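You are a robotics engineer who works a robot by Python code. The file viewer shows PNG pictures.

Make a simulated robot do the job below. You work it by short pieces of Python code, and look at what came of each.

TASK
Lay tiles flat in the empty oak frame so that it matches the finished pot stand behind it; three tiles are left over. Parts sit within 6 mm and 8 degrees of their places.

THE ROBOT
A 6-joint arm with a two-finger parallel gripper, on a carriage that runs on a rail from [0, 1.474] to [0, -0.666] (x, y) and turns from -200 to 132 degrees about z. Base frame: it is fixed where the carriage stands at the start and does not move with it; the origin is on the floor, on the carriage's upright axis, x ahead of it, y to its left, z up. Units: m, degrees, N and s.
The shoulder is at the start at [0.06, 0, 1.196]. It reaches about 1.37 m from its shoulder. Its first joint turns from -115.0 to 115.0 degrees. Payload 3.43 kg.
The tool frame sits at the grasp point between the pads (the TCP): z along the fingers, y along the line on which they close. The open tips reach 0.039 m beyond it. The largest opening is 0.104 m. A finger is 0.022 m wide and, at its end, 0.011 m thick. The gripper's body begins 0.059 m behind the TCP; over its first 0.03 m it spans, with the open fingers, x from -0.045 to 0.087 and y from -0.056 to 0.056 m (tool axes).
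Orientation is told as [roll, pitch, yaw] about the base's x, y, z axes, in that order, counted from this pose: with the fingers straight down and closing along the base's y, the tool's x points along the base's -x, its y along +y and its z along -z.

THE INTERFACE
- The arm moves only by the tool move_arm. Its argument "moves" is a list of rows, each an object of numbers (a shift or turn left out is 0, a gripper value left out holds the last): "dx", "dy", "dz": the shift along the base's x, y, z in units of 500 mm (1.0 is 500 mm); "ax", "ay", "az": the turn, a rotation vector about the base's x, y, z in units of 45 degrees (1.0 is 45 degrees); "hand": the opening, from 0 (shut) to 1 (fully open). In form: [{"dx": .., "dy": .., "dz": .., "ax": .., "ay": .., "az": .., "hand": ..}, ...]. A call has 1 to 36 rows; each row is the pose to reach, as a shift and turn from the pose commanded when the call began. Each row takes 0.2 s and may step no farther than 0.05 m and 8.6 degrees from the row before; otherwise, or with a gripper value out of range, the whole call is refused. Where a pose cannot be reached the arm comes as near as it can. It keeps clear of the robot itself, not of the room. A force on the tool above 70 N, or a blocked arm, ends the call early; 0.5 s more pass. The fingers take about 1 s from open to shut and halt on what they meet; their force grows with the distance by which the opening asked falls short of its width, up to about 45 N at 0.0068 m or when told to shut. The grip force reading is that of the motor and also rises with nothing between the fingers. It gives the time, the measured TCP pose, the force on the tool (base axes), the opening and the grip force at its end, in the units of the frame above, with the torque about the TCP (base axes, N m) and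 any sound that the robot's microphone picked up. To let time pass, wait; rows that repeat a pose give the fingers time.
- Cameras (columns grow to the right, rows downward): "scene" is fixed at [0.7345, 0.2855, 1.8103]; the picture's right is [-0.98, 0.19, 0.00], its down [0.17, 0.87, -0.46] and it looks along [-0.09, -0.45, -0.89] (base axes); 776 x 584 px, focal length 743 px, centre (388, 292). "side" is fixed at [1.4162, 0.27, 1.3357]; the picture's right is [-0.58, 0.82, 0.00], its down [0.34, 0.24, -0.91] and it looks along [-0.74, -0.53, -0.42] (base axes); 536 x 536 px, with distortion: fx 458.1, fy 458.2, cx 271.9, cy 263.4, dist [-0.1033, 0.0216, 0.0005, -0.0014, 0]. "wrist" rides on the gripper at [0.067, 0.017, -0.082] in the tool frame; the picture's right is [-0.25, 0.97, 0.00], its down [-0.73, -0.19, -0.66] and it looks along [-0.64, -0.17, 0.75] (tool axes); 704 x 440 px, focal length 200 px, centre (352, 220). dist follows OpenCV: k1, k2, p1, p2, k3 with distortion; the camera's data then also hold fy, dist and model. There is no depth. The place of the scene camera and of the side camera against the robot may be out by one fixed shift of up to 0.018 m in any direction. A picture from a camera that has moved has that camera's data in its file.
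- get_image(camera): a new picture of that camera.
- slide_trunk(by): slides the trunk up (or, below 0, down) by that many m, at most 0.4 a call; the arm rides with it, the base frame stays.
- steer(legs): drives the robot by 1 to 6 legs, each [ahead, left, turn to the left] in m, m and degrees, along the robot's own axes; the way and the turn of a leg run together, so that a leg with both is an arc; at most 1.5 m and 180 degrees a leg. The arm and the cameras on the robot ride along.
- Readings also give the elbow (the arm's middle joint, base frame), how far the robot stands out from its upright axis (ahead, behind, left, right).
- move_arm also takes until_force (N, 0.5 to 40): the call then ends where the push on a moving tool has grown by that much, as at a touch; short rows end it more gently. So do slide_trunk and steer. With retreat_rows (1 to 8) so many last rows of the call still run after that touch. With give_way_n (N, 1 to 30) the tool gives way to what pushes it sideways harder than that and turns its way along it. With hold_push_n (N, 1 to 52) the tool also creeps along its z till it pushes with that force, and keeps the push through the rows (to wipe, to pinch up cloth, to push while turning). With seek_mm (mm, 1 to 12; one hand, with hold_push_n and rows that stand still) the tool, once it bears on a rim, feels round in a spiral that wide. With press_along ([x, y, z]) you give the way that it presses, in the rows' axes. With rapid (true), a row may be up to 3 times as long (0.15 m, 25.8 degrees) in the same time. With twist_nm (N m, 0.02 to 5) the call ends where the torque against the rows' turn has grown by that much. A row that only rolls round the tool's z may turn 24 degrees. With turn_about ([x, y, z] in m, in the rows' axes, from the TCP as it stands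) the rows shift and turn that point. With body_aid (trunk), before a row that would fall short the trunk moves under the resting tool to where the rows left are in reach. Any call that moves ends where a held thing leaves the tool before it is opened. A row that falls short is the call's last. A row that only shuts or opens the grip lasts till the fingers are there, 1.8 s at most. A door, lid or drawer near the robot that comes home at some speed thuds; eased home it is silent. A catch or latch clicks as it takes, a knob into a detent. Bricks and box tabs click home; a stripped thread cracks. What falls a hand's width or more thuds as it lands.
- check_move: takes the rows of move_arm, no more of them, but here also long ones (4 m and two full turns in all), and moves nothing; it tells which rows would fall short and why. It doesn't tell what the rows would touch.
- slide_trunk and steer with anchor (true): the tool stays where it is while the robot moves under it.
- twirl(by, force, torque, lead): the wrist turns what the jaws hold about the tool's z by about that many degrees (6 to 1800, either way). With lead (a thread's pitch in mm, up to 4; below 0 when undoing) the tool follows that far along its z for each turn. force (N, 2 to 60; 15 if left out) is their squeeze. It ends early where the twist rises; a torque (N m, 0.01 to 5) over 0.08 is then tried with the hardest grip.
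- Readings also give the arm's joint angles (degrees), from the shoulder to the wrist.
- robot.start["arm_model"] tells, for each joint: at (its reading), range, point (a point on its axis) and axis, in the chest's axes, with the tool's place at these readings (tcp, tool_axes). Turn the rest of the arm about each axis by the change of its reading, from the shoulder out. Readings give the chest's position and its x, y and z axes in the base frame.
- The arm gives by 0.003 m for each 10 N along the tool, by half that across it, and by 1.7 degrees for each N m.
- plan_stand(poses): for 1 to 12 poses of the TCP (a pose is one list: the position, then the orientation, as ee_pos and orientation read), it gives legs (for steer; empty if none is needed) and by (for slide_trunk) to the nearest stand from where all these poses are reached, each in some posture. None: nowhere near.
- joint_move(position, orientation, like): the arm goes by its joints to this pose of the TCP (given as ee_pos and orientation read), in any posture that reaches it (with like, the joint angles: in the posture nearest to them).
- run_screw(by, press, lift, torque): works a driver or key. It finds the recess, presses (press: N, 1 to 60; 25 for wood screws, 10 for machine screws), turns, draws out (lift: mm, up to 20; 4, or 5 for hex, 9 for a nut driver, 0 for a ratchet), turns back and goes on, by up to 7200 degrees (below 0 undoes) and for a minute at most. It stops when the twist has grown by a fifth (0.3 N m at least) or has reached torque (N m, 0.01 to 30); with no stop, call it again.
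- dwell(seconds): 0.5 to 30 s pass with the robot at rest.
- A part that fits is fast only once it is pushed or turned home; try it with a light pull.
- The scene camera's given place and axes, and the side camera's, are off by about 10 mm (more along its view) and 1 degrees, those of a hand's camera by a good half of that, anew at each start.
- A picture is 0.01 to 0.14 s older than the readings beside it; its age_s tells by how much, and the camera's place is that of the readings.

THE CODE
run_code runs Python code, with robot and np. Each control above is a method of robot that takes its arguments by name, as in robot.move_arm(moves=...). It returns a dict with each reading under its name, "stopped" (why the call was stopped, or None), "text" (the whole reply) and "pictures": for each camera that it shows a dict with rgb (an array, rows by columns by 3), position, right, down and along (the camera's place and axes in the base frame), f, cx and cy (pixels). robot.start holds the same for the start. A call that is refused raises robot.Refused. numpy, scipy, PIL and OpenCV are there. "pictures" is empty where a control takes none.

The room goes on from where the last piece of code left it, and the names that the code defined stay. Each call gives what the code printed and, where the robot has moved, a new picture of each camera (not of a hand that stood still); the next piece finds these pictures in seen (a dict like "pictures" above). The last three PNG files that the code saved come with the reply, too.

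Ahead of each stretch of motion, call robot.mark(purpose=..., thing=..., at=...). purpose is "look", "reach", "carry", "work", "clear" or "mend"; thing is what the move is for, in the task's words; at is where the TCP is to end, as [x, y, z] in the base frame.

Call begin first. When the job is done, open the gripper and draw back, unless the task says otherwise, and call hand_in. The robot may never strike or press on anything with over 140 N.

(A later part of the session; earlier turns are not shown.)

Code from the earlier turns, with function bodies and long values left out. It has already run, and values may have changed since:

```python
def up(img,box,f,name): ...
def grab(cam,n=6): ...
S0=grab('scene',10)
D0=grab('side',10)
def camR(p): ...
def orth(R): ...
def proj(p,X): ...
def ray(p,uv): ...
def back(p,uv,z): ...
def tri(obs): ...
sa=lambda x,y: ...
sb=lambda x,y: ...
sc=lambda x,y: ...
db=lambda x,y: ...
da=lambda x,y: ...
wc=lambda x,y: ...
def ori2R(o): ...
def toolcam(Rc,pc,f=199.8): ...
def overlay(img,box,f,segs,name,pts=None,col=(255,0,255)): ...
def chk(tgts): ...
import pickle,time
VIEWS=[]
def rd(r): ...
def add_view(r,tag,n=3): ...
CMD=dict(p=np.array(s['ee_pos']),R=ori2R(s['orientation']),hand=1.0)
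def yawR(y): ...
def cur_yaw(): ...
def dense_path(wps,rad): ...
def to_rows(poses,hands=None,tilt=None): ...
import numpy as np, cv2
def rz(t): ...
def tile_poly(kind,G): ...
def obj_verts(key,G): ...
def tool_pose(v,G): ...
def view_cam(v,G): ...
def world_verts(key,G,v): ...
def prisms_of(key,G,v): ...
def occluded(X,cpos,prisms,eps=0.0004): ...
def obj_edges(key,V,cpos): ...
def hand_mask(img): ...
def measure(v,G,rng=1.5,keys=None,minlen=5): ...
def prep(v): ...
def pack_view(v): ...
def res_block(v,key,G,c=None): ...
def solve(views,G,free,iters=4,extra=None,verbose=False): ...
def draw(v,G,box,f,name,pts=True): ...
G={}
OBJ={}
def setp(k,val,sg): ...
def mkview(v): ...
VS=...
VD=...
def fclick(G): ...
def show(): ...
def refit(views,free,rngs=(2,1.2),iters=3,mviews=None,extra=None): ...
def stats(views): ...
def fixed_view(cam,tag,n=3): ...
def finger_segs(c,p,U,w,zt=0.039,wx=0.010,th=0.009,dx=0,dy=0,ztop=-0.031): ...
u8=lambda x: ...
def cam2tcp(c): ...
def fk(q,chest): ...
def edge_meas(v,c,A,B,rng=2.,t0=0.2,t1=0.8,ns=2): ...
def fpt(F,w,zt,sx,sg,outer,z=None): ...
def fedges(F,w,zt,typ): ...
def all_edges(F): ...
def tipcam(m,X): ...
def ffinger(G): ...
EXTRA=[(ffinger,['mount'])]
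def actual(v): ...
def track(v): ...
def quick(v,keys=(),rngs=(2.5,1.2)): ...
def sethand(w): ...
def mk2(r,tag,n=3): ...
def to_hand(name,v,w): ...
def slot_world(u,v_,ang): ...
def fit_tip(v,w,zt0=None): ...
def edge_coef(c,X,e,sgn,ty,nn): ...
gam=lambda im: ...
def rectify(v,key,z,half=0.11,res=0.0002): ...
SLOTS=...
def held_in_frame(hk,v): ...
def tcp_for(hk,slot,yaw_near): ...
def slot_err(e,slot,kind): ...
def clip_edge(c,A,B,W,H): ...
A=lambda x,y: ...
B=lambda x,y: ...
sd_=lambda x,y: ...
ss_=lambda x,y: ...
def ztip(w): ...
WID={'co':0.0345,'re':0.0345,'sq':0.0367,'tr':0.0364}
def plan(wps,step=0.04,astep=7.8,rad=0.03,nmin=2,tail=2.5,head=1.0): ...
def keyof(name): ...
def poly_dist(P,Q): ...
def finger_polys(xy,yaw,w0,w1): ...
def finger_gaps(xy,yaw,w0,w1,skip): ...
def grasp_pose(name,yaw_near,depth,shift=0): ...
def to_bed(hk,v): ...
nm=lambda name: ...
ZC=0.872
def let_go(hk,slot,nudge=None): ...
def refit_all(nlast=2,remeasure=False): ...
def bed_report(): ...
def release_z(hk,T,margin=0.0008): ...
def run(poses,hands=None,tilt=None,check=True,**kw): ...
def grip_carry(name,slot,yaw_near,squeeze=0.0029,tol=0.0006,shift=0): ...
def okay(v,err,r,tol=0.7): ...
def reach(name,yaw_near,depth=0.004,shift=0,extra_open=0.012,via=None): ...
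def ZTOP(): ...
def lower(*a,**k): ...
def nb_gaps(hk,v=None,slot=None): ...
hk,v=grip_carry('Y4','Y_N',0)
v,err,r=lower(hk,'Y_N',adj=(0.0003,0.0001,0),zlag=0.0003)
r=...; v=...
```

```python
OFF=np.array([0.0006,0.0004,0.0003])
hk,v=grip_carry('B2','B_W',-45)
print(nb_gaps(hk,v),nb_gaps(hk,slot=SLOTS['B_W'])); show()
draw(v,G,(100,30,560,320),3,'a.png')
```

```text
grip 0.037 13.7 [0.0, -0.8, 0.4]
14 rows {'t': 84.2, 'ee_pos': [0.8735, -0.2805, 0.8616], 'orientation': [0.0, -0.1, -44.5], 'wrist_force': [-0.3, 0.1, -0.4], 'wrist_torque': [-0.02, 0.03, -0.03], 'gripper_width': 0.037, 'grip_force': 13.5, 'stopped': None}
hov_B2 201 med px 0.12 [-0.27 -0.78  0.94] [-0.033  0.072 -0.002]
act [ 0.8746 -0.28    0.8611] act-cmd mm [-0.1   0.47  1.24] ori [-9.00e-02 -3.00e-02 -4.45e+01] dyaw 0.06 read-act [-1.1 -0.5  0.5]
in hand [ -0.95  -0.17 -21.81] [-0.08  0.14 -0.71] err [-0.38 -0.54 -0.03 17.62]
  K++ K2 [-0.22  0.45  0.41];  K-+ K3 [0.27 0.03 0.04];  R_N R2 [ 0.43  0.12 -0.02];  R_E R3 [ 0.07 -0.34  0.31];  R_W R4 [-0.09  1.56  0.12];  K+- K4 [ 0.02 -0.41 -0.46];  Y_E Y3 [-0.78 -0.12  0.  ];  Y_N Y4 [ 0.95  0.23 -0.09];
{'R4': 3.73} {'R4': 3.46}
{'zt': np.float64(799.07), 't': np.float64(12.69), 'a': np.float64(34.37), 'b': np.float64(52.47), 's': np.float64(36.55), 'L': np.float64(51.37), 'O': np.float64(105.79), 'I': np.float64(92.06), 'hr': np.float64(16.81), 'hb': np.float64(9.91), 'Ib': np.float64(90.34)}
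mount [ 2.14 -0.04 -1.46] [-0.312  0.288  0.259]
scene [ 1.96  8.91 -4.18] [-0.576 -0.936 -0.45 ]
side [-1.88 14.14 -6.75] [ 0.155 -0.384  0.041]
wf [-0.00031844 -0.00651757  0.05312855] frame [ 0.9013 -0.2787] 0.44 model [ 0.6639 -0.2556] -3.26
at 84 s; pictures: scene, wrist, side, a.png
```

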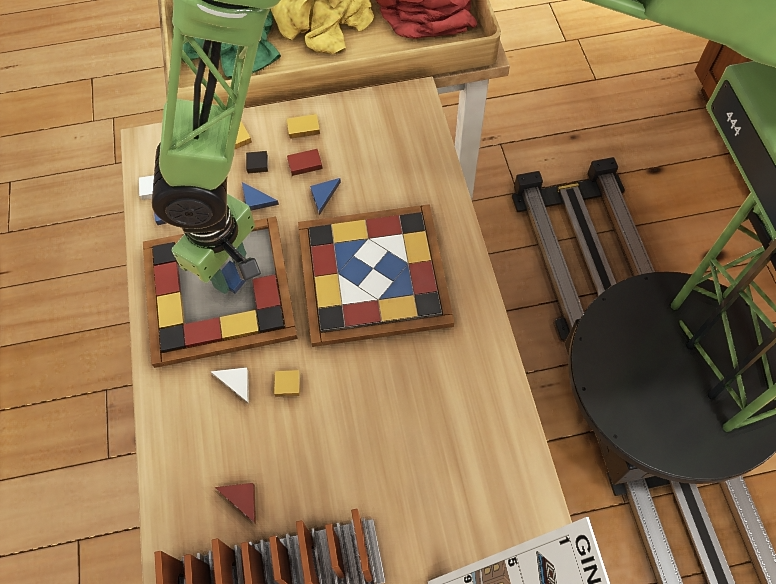

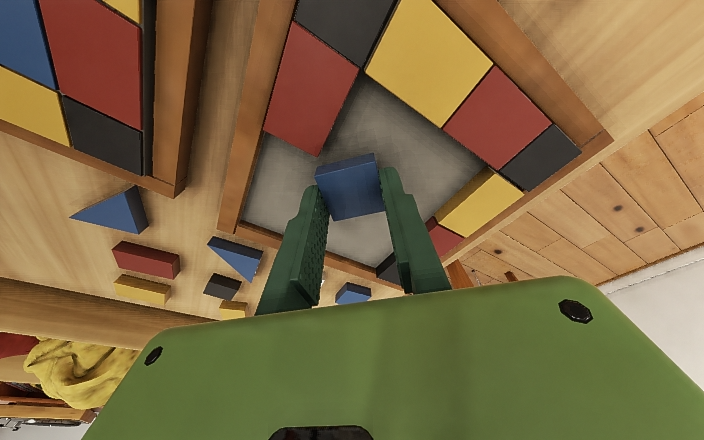

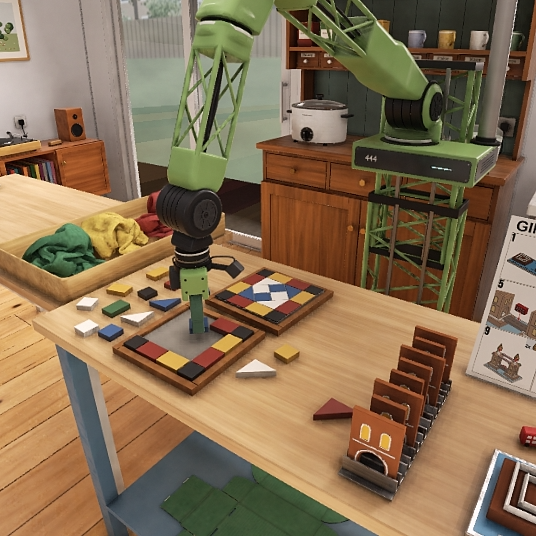

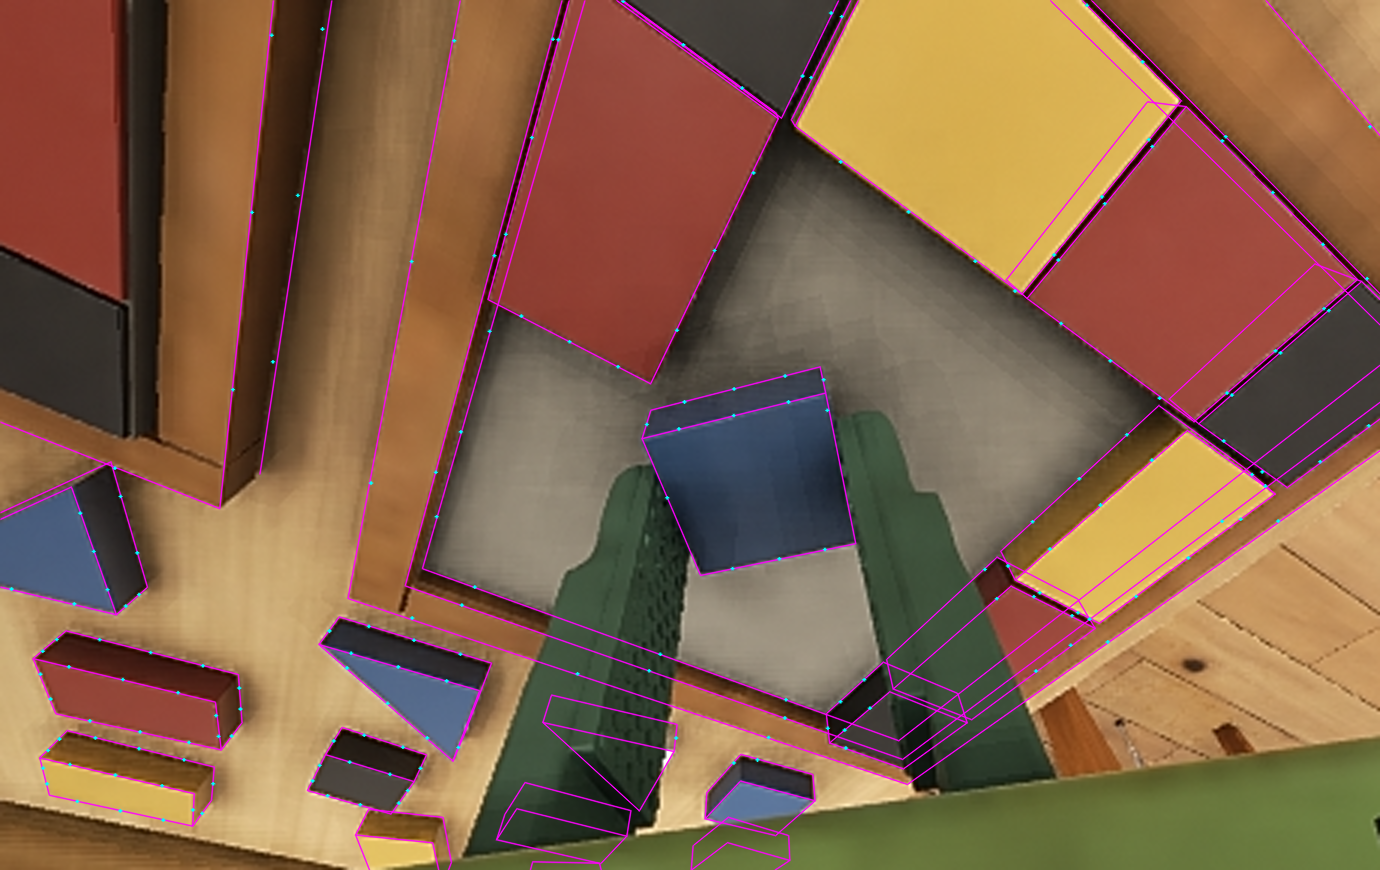

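```python
BASE=(0.0004,0.0004)
v,err,r=lower(hk,'B_W',adj=(-0.0001,0,0),zlag=0.0005)
print(nb_gaps(hk,v))
draw(v,G,(100,30,560,320),3,'a.png')
```

```text
release over bed by 0.3 []
6 rows {'t': 85.7, 'ee_pos': [0.8754, -0.2782, 0.8432], 'orientation': [0.0, -0.1, -44.5], 'wrist_force': [-0.6, 0.6, -0.2], 'wrist_torque': [-0.03, -0.02, 0.03], 'gripper_width': 0.037, 'grip_force': 13.0, 'stopped': None}
in_B2 199 med px 0.15 [ 0.29 -0.59 -0.14] [-0.098  0.013  0.022]
act [ 0.8753 -0.2786  0.8437] act-cmd mm [0.7  1.34 0.4 ] ori [ -0.1   -0.07 -44.47] dyaw 0.07 read-act [ 0.1  0.4 -0.5]
err [0.45 0.87 0.   0.2 ]
{'R4': 3.27}
at 86 s; pictures: scene, wrist, side, a.png
```

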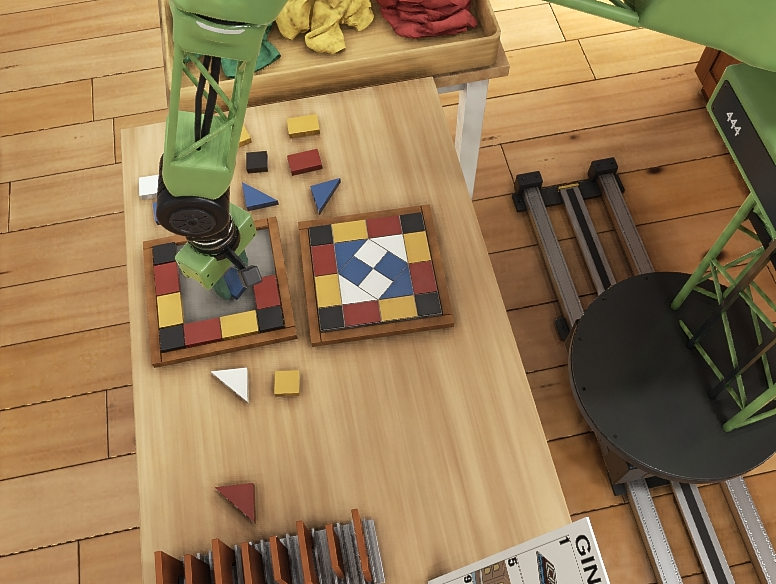

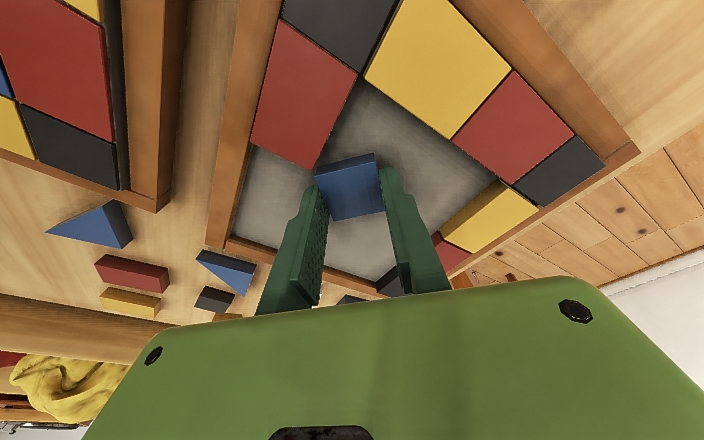

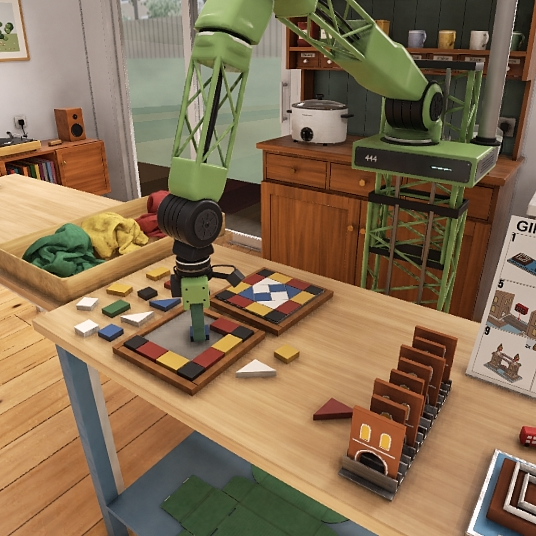

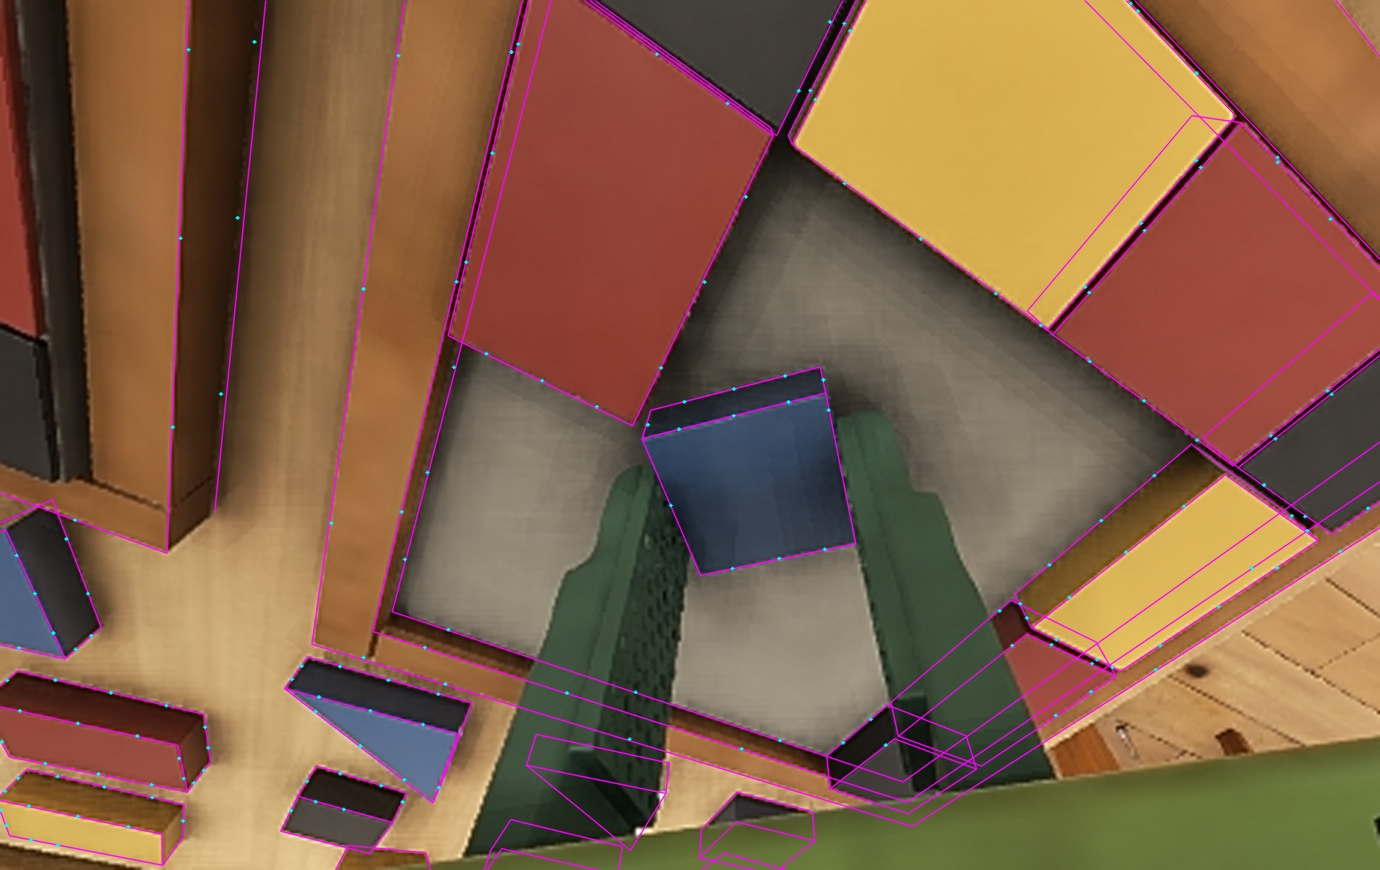

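```python
def nudge(hk,slot,err,adj=(0,0,0),dz=0.,gain=1.0):
    kind=OBJ[hk]['kind']; sl=np.array(SLOTS[slot])+adj; zr=VIEWS[-1].get('zr',0)
    dxy=-gain*rz(G['frame'][2])@(np.array(err[:2])/1000); c0=CMD['p'].copy(); d=actual(VIEWS[-1])[0]-c0
    q=np.r_[CMD['p'][:2]+dxy,CMD['p'][2]+dz,cur_yaw()-(err[2] if abs(err[2])>0.4 else 0)]
    r=run(np.array([q]),check=False); v=mk2(r,'nudge_'+OBJ[hk]['name']); quick(v,[],rngs=(2,1.2)); print(rd(r)); d2=track(v); v['zr']=zr
    e=slot_err(held_in_frame(hk,v),sl,kind); print('err',e); return v,e,r
v,err,r=nudge(hk,'B_W',err,adj=(-0.0001,0,0),dz=0.0002)
```

```text
{'t': 86.2, 'ee_pos': [0.8739, -0.2788, 0.8438], 'orientation': [0.0, -0.1, -44.5], 'wrist_force': [0.2, 0.5, -0.2], 'wrist_torque': [0.01, -0.01, -0.02], 'gripper_width': 0.037, 'grip_force': 13.4, 'stopped': None}
act [ 0.8748 -0.2791  0.8438] act-cmd mm [0.68 1.68 0.28] ori [-2.000e-02 -4.000e-02 -4.438e+01] dyaw 0.16 read-act [-0.9  0.3  0. ]
err [-0.    0.37  0.09  0.28]
at 86 s; pictures: scene, wrist, side
```

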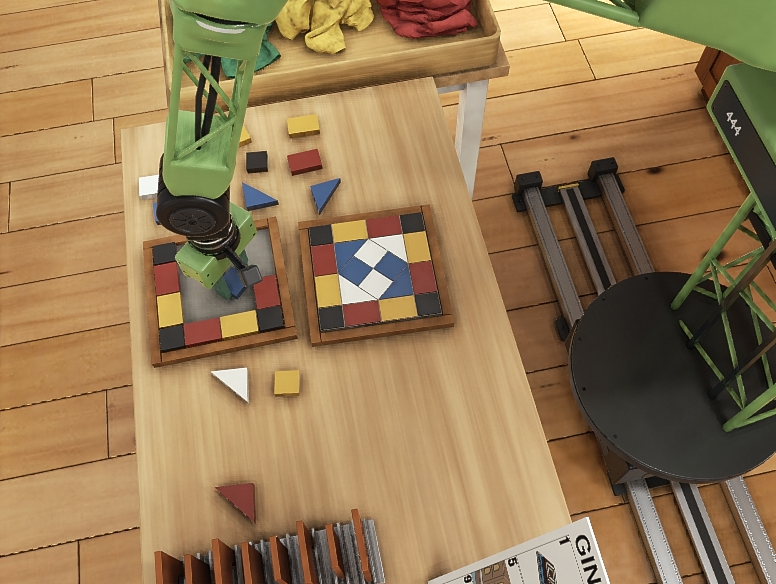

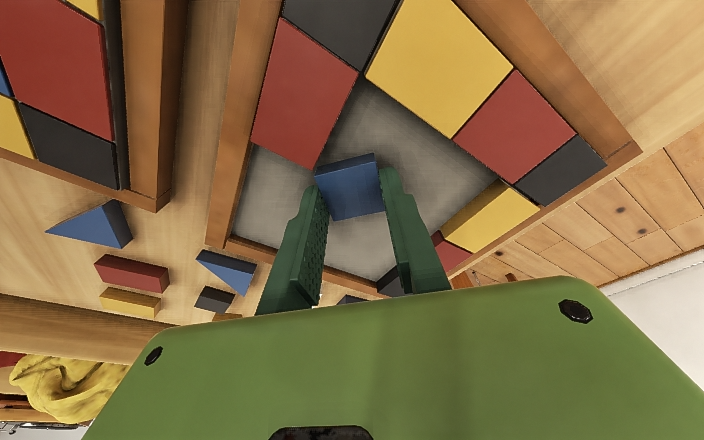

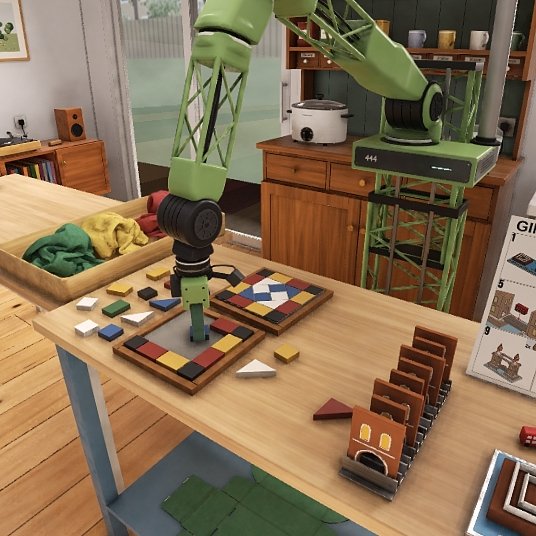

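```python
r=let_go(hk,'B_W'); print(rd(r))
k=keyof('K1'); Tg=grasp_pose('K1',0,0.0035)
robot.mark(purpose='clear',thing='blue square tile',at=[float(CMD['p'][0]),float(CMD['p'][1]),0.89])
P=plan([(CMD['p'][0],CMD['p'][1],0.865,cur_yaw()),(CMD['p'][0]-0.015,CMD['p'][1]-0.015,0.89,cur_yaw()+12)],step=0.03,tail=0,rad=0.01)
r=run(P,hands=[None,None]+[0.0465/0.104]*(len(P)-2)); v=mk2(r,'up'); quick(v,[],rngs=(4,2.5,1.2)); d=track(v); y_before=actual(v)[1][2]-cur_yaw()
robot.mark(purpose='reach',thing='black corner tile',at=[float(x) for x in Tg[:3]])
r=robot.steer(legs=[[0,-0.153,0]]); print(r['text'])
v=mk2(r,'steered'); quick(v,[],rngs=(4,2.5,1.2)); refit_all(); stats([v])
p,e=actual(v); CMD['p']=p-d*0.5; CMD['R']=yawR(e[2]-y_before*.5); track(v); bed_report()
draw(v,G,(0,0,704,330),2,'a.png')
```

```text
{'t': 86.8, 'ee_pos': [0.874, -0.2788, 0.8438], 'orientation': [0.0, -0.1, -44.5], 'wrist_force': [-0.4, -0.2, 0.3], 'wrist_torque': [0.02, 0.04, -0.01], 'gripper_width': 0.04, 'grip_force': 0.1, 'stopped': None}
act [ 0.8595 -0.296   0.891 ] act-cmd mm [ 0.34 -0.17  1.  ] ori [ 0.00e+00  2.00e-02 -3.28e+01] dyaw -0.26 read-act [-0.5 -0.2  1.6]
t: 89.8
ee_pos: [0.8595, -0.4556, 0.8912]
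orientation: [0.0, 0.1, -33.1]
wrist_force: [-0.5, -0.4, 0.0]
wrist_torque: [0.01, 0.02, 0.0]
gripper_width: 0.0462
grip_force: 0.1
joint angles: [8.7, 57.9, 0.0, 102.3, 0.1, 19.9, 24.0]
elbow: [0.6612, -0.4255, 1.5236]
trunk travel left (down, up): [-0.811, 0.179]
robot x, y, heading: [0.0005, -0.3302, -0.2]
stands out: [0.922, 0.267, 2.036, 0.565]
chest position: [0.0001, -0.3311, 1.1954]
chest axes: [[1.0, -0.002, 0.0], [0.002, 1.0, 0.0], [0.0, 0.0, 1.0]]
steered 154 med px 0.13 [ 0.2   1.09 -0.66] [0.04  0.132 0.043]
act [ 0.8593 -0.4552  0.8912] act-cmd mm [ 0.17 -0.08  0.5 ] ori [ -0.12   0.25 -32.92] dyaw -0.13 read-act [ 0.2 -0.4 -0. ]
  K++ K2 [-0.26  0.46  0.32];  K-+ K3 [ 0.26  0.04 -0.07];  R_N R2 [0.44 0.15 0.02];  R_E R3 [ 0.09 -0.26  0.33];  R_W R4 [-0.1   1.61  0.14];  K+- K4 [ 0.02 -0.4  -0.38];  Y_E Y3 [-0.76 -0.1   0.06];  Y_N Y4 [ 0.97  0.23 -0.03];  B_W B2 [ 0.13 -0.14  0.11];
at 90 s; pictures: scene, wrist, side, a.png
```

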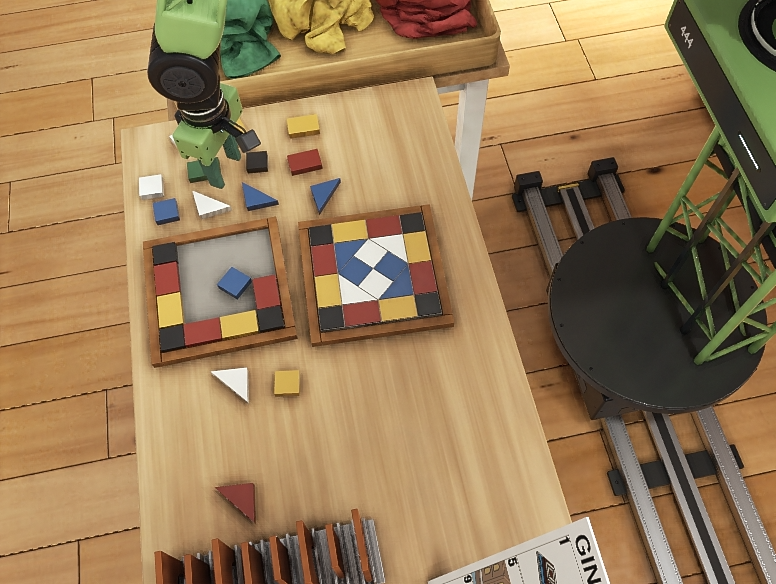

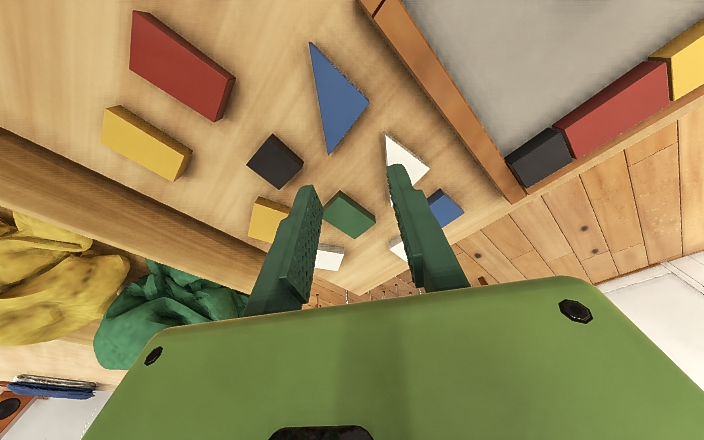

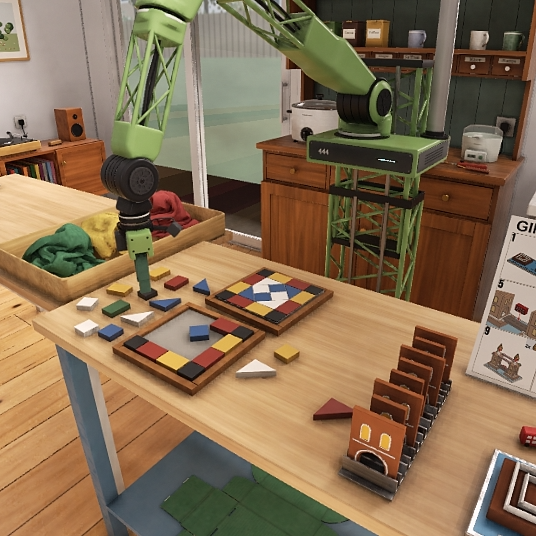

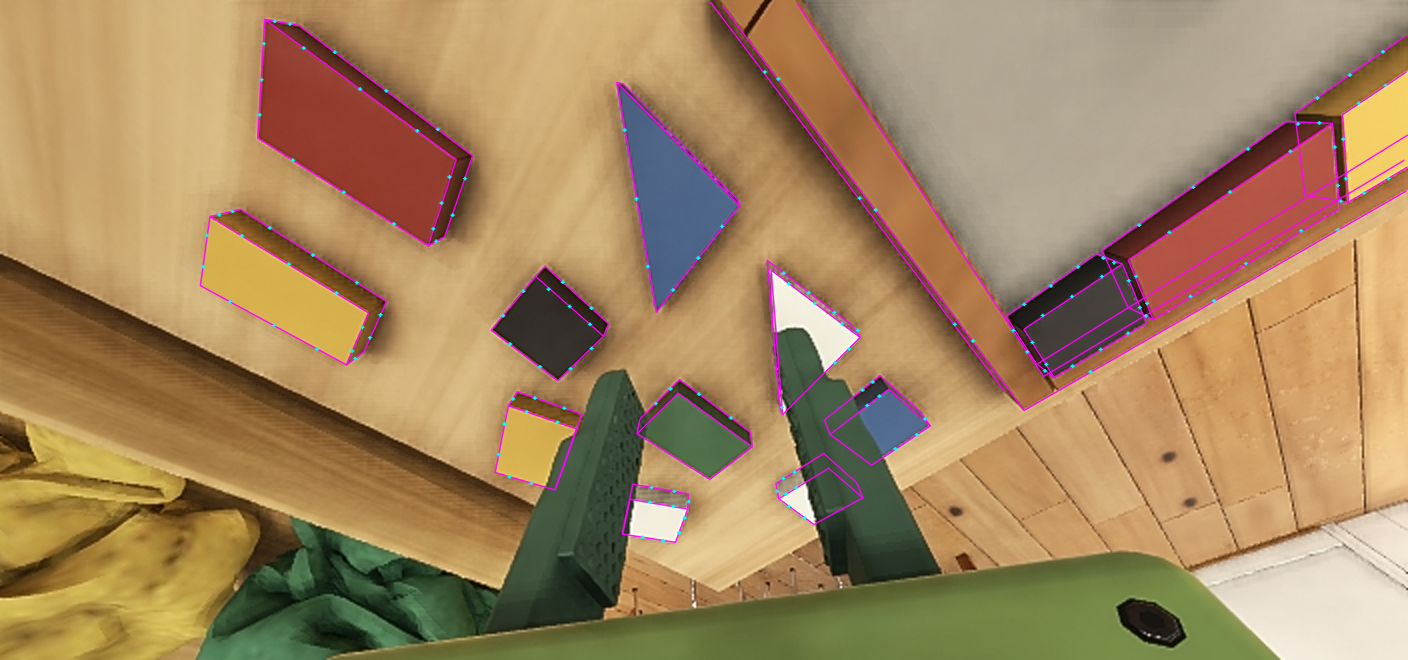

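```python
vs=fixed_view('scene','steered'); m=np.zeros((584,776),bool); m[:195,140:265]=True; vs['mask']=m; FIX=[vs]
def refit_all(nlast=2,remeasure=False,extra_m=[]):
    ALL=[VS,VD]+FIX+VIEWS
    return refit(ALL,list(G),rngs=(1.2,),iters=2,extra=EXTRA,mviews=None if remeasure else VIEWS[-nlast:]+extra_m)
t0=time.time(); refit_all(extra_m=[vs]); print(time.time()-t0); stats([vs]); bed_report()
cs=view_cam(VS,G); cd=view_cam(VD,G)
up(S0['rgb'],(150,0,520,130),4,'a.png'); up(D0['rgb'],(0,180,240,320),6,'b.png')
draw(vs,G,(135,205,305,375),6,'c.png')
```

```text
5.74458122253418
steered 157 med px 0.11 [ 2.21  9.22 -4.06] [-0.591 -0.924 -0.462]
  K++ K2 [-0.25  0.46  0.32];  K-+ K3 [ 0.25  0.04 -0.08];  R_N R2 [0.44 0.16 0.03];  R_E R3 [ 0.09 -0.26  0.34];  R_W R4 [-0.11  1.61  0.14];  K+- K4 [ 0.03 -0.4  -0.38];  Y_E Y3 [-0.75 -0.1   0.07];  Y_N Y4 [ 0.96  0.24 -0.02];  B_W B2 [ 0.11 -0.17  0.16];
at 90 s; pictures: a.png, b.png, c.png
```

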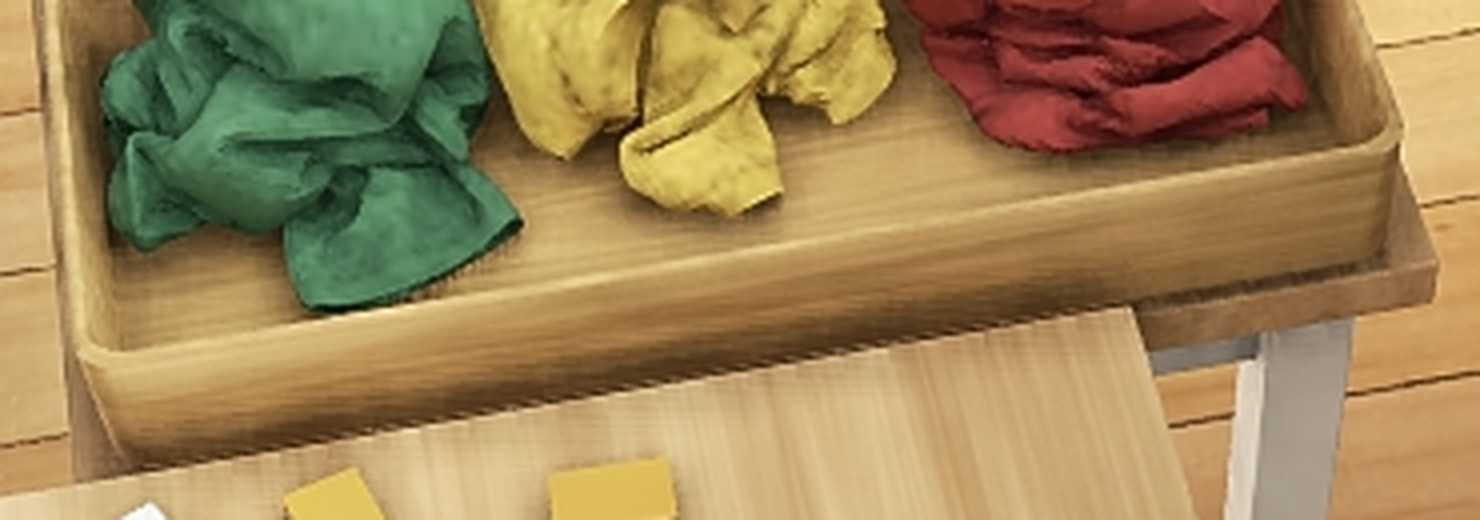

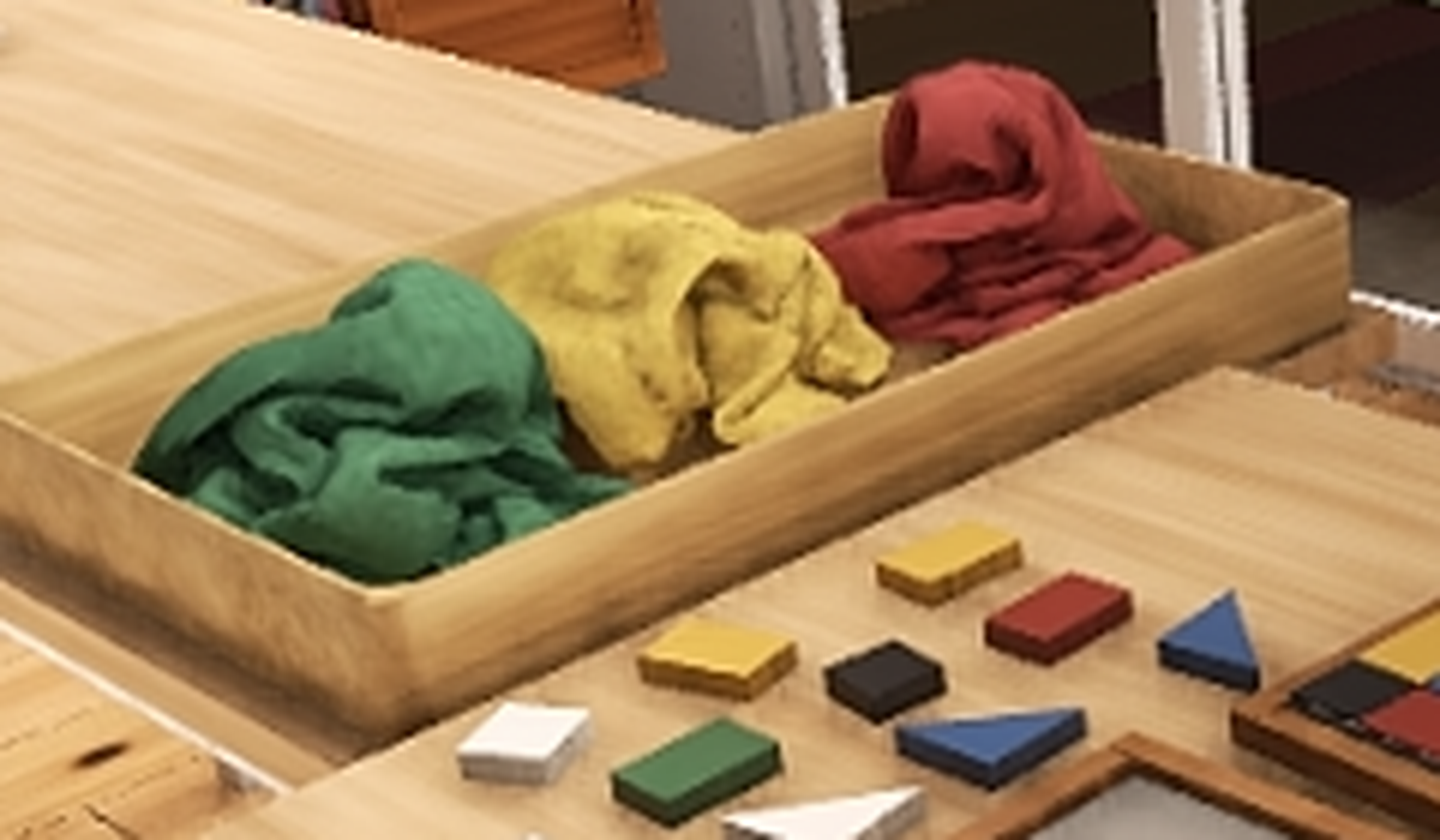

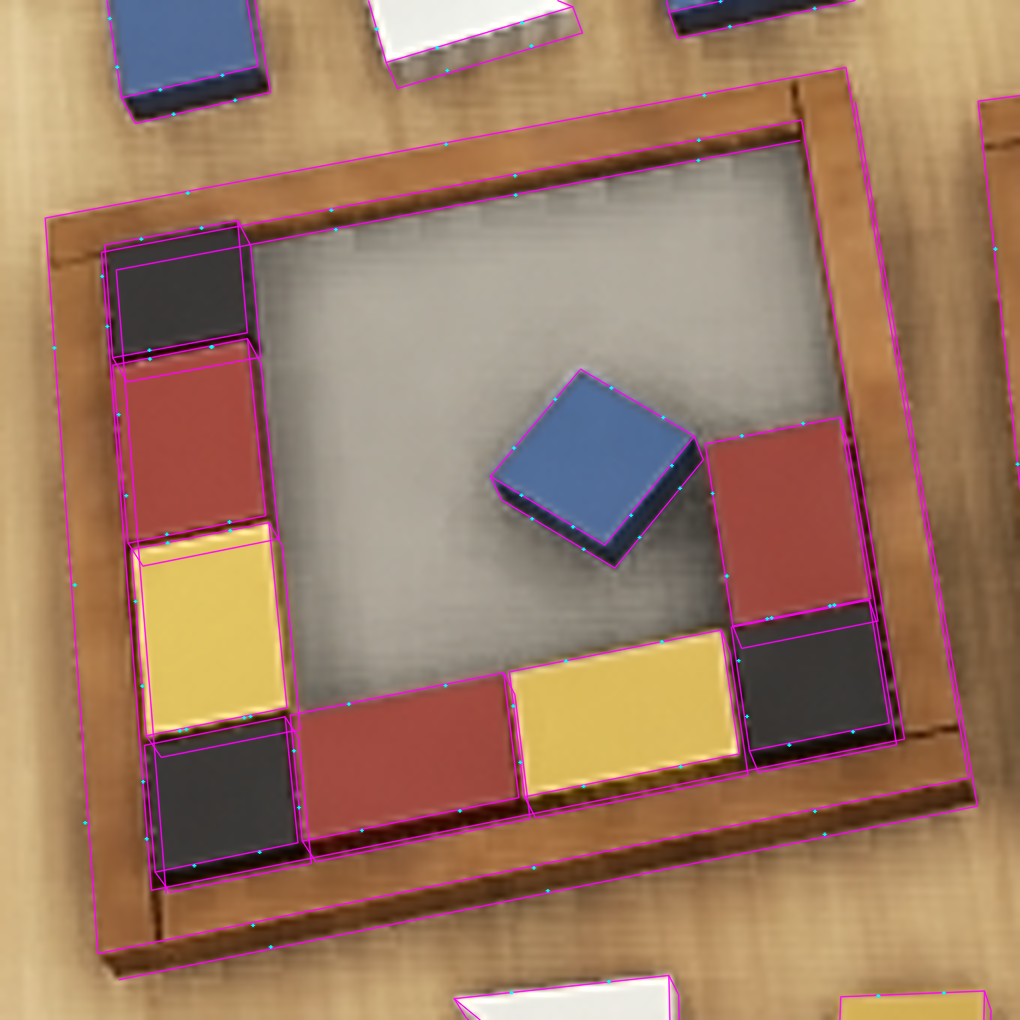

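```python
A=lambda x,y:np.array([150+x/4,y/4]); B=lambda x,y:np.array([x/6,180+y/6])
for a,b in [(A(90,358),B(380,597)),(A(1395,135),B(1343,200))]:
    X,e=tri([(cs,a),(cd,b)]); print(np.round(X,4),e)
def reach(name,yaw_near,depth=0.004,shift=0,extra_open=0.012,direct=False):
    k=keyof(name); T=grasp_pose(name,yaw_near,depth,shift); w=WID[OBJ[k]['kind']]
    gaps=finger_gaps(T[:2],T[3],w,w+extra_open,k); print('grasp',np.round(T,4),'finger gaps',[(g[0],float(g[1])) for g in gaps])
    assert all(g[1]>2 for g in gaps)
    robot.mark(purpose='reach',thing=nm(name),at=[float(x) for x in T[:3]])
    y0=cur_yaw(); p=CMD['p']; X=T[:2]-OFF[:2]
    W_=[(p[0],p[1],max(ZC,p[2]),y0),(X[0],X[1],ZC,T[3]),(X[0],X[1],T[2]-OFF[2],T[3])]
    P=plan(W_[1:] if direct else W_,step=0.04,rad=0.02,tail=3.2)
    hs=[None if i<2 else (w+extra_open)/0.104 for i in range(len(P))]
    r=run(P,hands=hs); v=mk2(r,'at_'+name); v['T']=T; v['depth']=depth
    quick(v,[],rngs=(4,2.5,1.2)); print(len(P),'rows',rd(r)); stats([v]); track(v)
    p,U=tool_pose(v,G); q=G[k]; print('tile in hand frame',np.round(U.T@(np.array([q[0],q[1],G['zt'][0]+G['t'][0]])-p)*1000,2),'depth when shut',round((G['zt'][0]+G['t'][0]-p[2]+ztip(w))*1000,2))
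    return v
OFF=np.array([0.0002,0.0,0.0004])
v=reach('K1',0,depth=0.0035,direct=True)
draw(v,G,(0,0,704,330),2,'a.png')
```

```text
[ 0.9333 -0.6589  0.8475] [array([-0.3, -0.3]), array([0.2, 0.2])]
[ 0.3555 -0.6613  0.847 ] [array([0.2, 0.3]), array([-0.2, -0.1])]
grasp [ 0.8132 -0.507   0.8344 -6.1695] finger gaps [('Y1', 11.8)]
8 rows {'t': 91.8, 'ee_pos': [0.8124, -0.5073, 0.8342], 'orientation': [0.1, 0.0, -6.3], 'wrist_force': [0.6, 0.2, 0.6], 'wrist_torque': [-0.01, 0.02, 0.0], 'gripper_width': 0.0462, 'grip_force': 0.1, 'stopped': None}
at_K1 108 med px 0.17 [-0.02 -1.1   0.93] [0.082 0.033 0.06 ]
act [ 0.8124 -0.5084  0.8342] act-cmd mm [-0.63 -1.4   0.21] ori [ 0.08  0.08 -6.3 ] dyaw -0.13 read-act [0.  1.1 0. ]
tile in hand frame [  0.7    1.45 -22.41] depth when shut 3.69
at 92 s; pictures: scene, wrist, side, a.png
```

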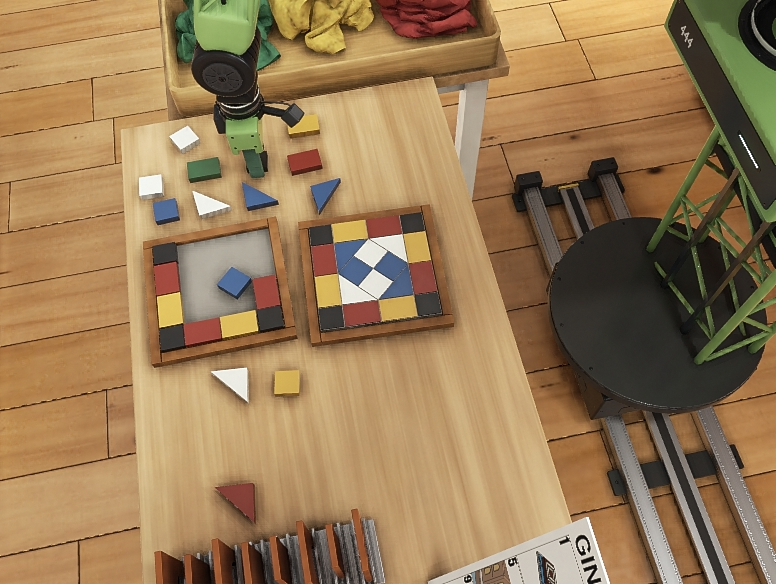

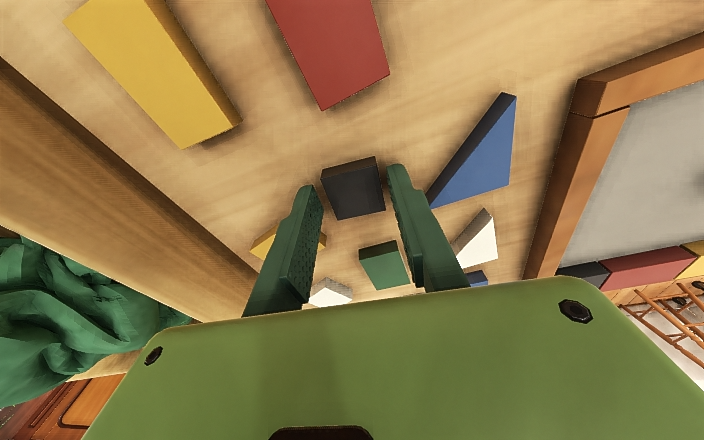

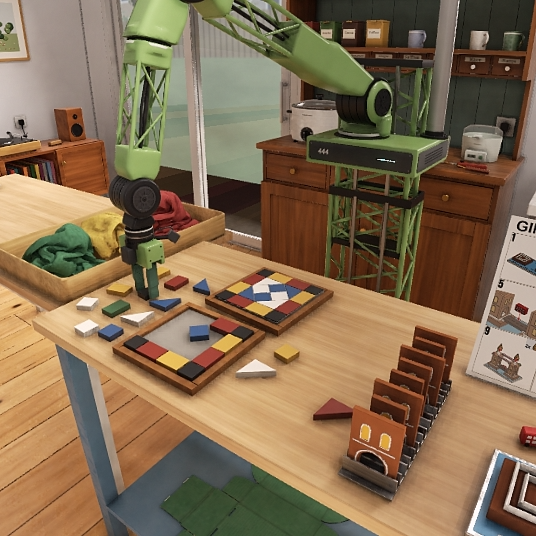

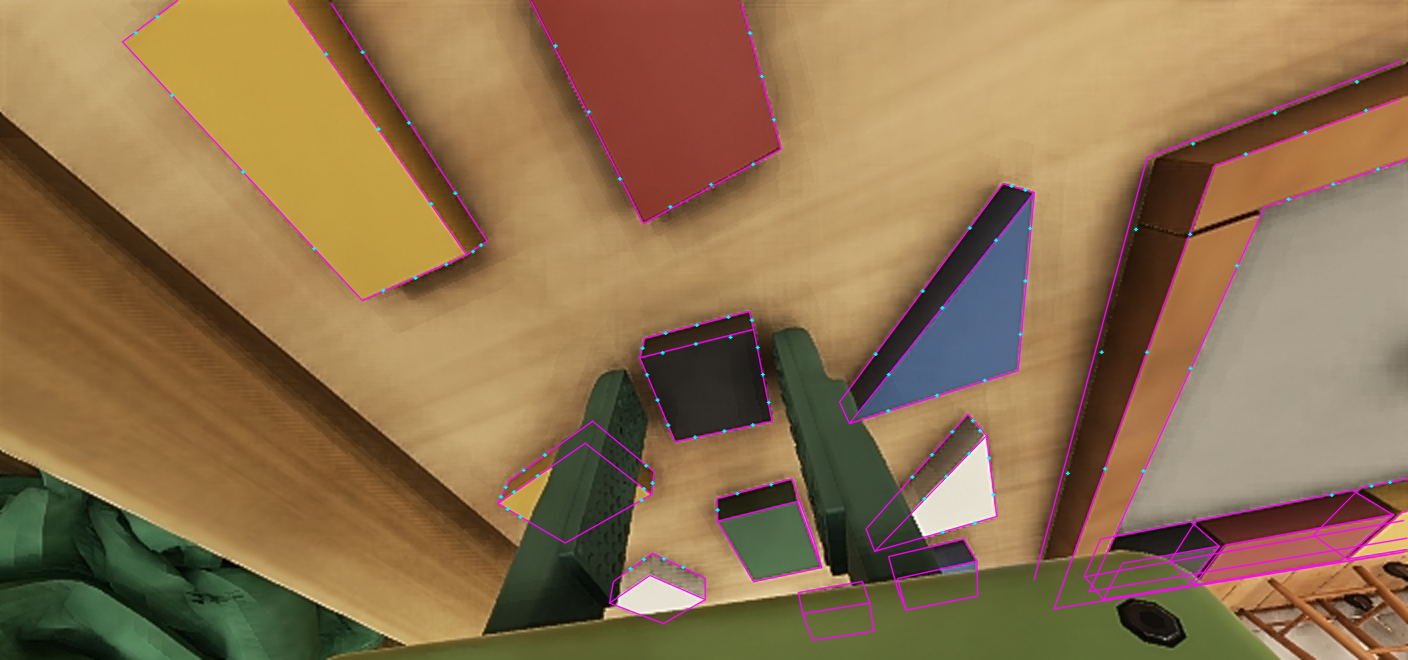

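```python
OFF=np.array([0.0,-0.0002,0.0003]); BASE=(0.0001,-0.0001); AL=np.array([0.4,0.4])
hk,v=grip_carry('K1','K--',0)
print(nb_gaps(hk,v)); draw(v,G,(100,30,560,320),3,'b.png')
e=slot_err(held_in_frame(hk,v),SLOTS['K--'],'co')
if max(abs(e[0]),abs(e[1]))<2.2 and abs(e[2])<1:
    v,err,r=lower(hk,'K--',zlag=0.0004)
    if okay(v,err,r,1.1):
        r=let_go(hk,'K--'); print(rd(r))
        v=reach('R1',0,depth=0.0035)
draw(v,G,(0,0,704,330),2,'a.png')
```

```text
grip 0.0345 13.5 [0.8, 0.2, 0.8]
9 rows {'t': 94.9, 'ee_pos': [0.829, -0.3518, 0.8606], 'orientation': [0.2, 0.0, 0.3], 'wrist_force': [-0.8, 0.7, -0.7], 'wrist_torque': [0.03, 0.0, -0.03], 'gripper_width': 0.0345, 'grip_force': 13.6, 'stopped': None}
hov_K1 237 med px 0.12 [-0.24  0.03 -0.16] [ 0.007  0.031 -0.048]
act [ 0.8283 -0.3519  0.8591] act-cmd mm [-0.32 -0.31 -0.75] ori [0.12 0.22 0.22] dyaw -0.22 read-act [0.7 0.1 1.5]
in hand [ 8.800e-01  2.000e-02 -2.297e+01] [-0.04  0.06 -0.36] err [-0.23 -0.08 -0.26 14.27]
  K++ K2 [-0.29  0.43  0.32];  K-+ K3 [ 0.28  0.01 -0.04];  R_N R2 [0.41 0.13 0.04];  R_E R3 [ 0.06 -0.24  0.33];  R_W R4 [-0.07  1.6   0.17];  K+- K4 [ 0.02 -0.38 -0.36];  Y_E Y3 [-0.79 -0.11  0.1 ];  Y_N Y4 [ 0.97  0.2  -0.04];  B_W B2 [ 0.13 -0.17  0.19];
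{'rim_u': 0.36, 'rim_v': 0.52}
release over bed by 0.3 [('frame', -11.0)]
STOPPED stopped in row 6: the force on the tool changed by as much as was aske
6 rows {'t': 96.6, 'ee_pos': [0.829, -0.3528, 0.8494], 'orientation': [0.2, 0.0, 0.3], 'wrist_force': [0.7, 1.0, 0.1], 'wrist_torque': [0.02, -0.03, -0.03], 'gripper_width': 0.0345, 'grip_force': 14.0, 'stopped': "stopped in row 6: the force on the tool changed by as much as was asked; the commanded pose now lies on the row's line, as far along as the tool got"}
in_K1 213 med px 0.13 [-0.11 -1.01 -0.29] [ 0.008 -0.019 -0.028]
act [ 0.8289 -0.3524  0.8482] act-cmd mm [ 0.34 -0.81 -1.17] ori [0.17 0.19 0.24] dyaw -0.33 read-act [ 0.1 -0.4  1.2]
err [ 0.37 -0.55 -0.23  3.4 ]
at 97 s; pictures: scene, wrist, side, b.png, a.png
```

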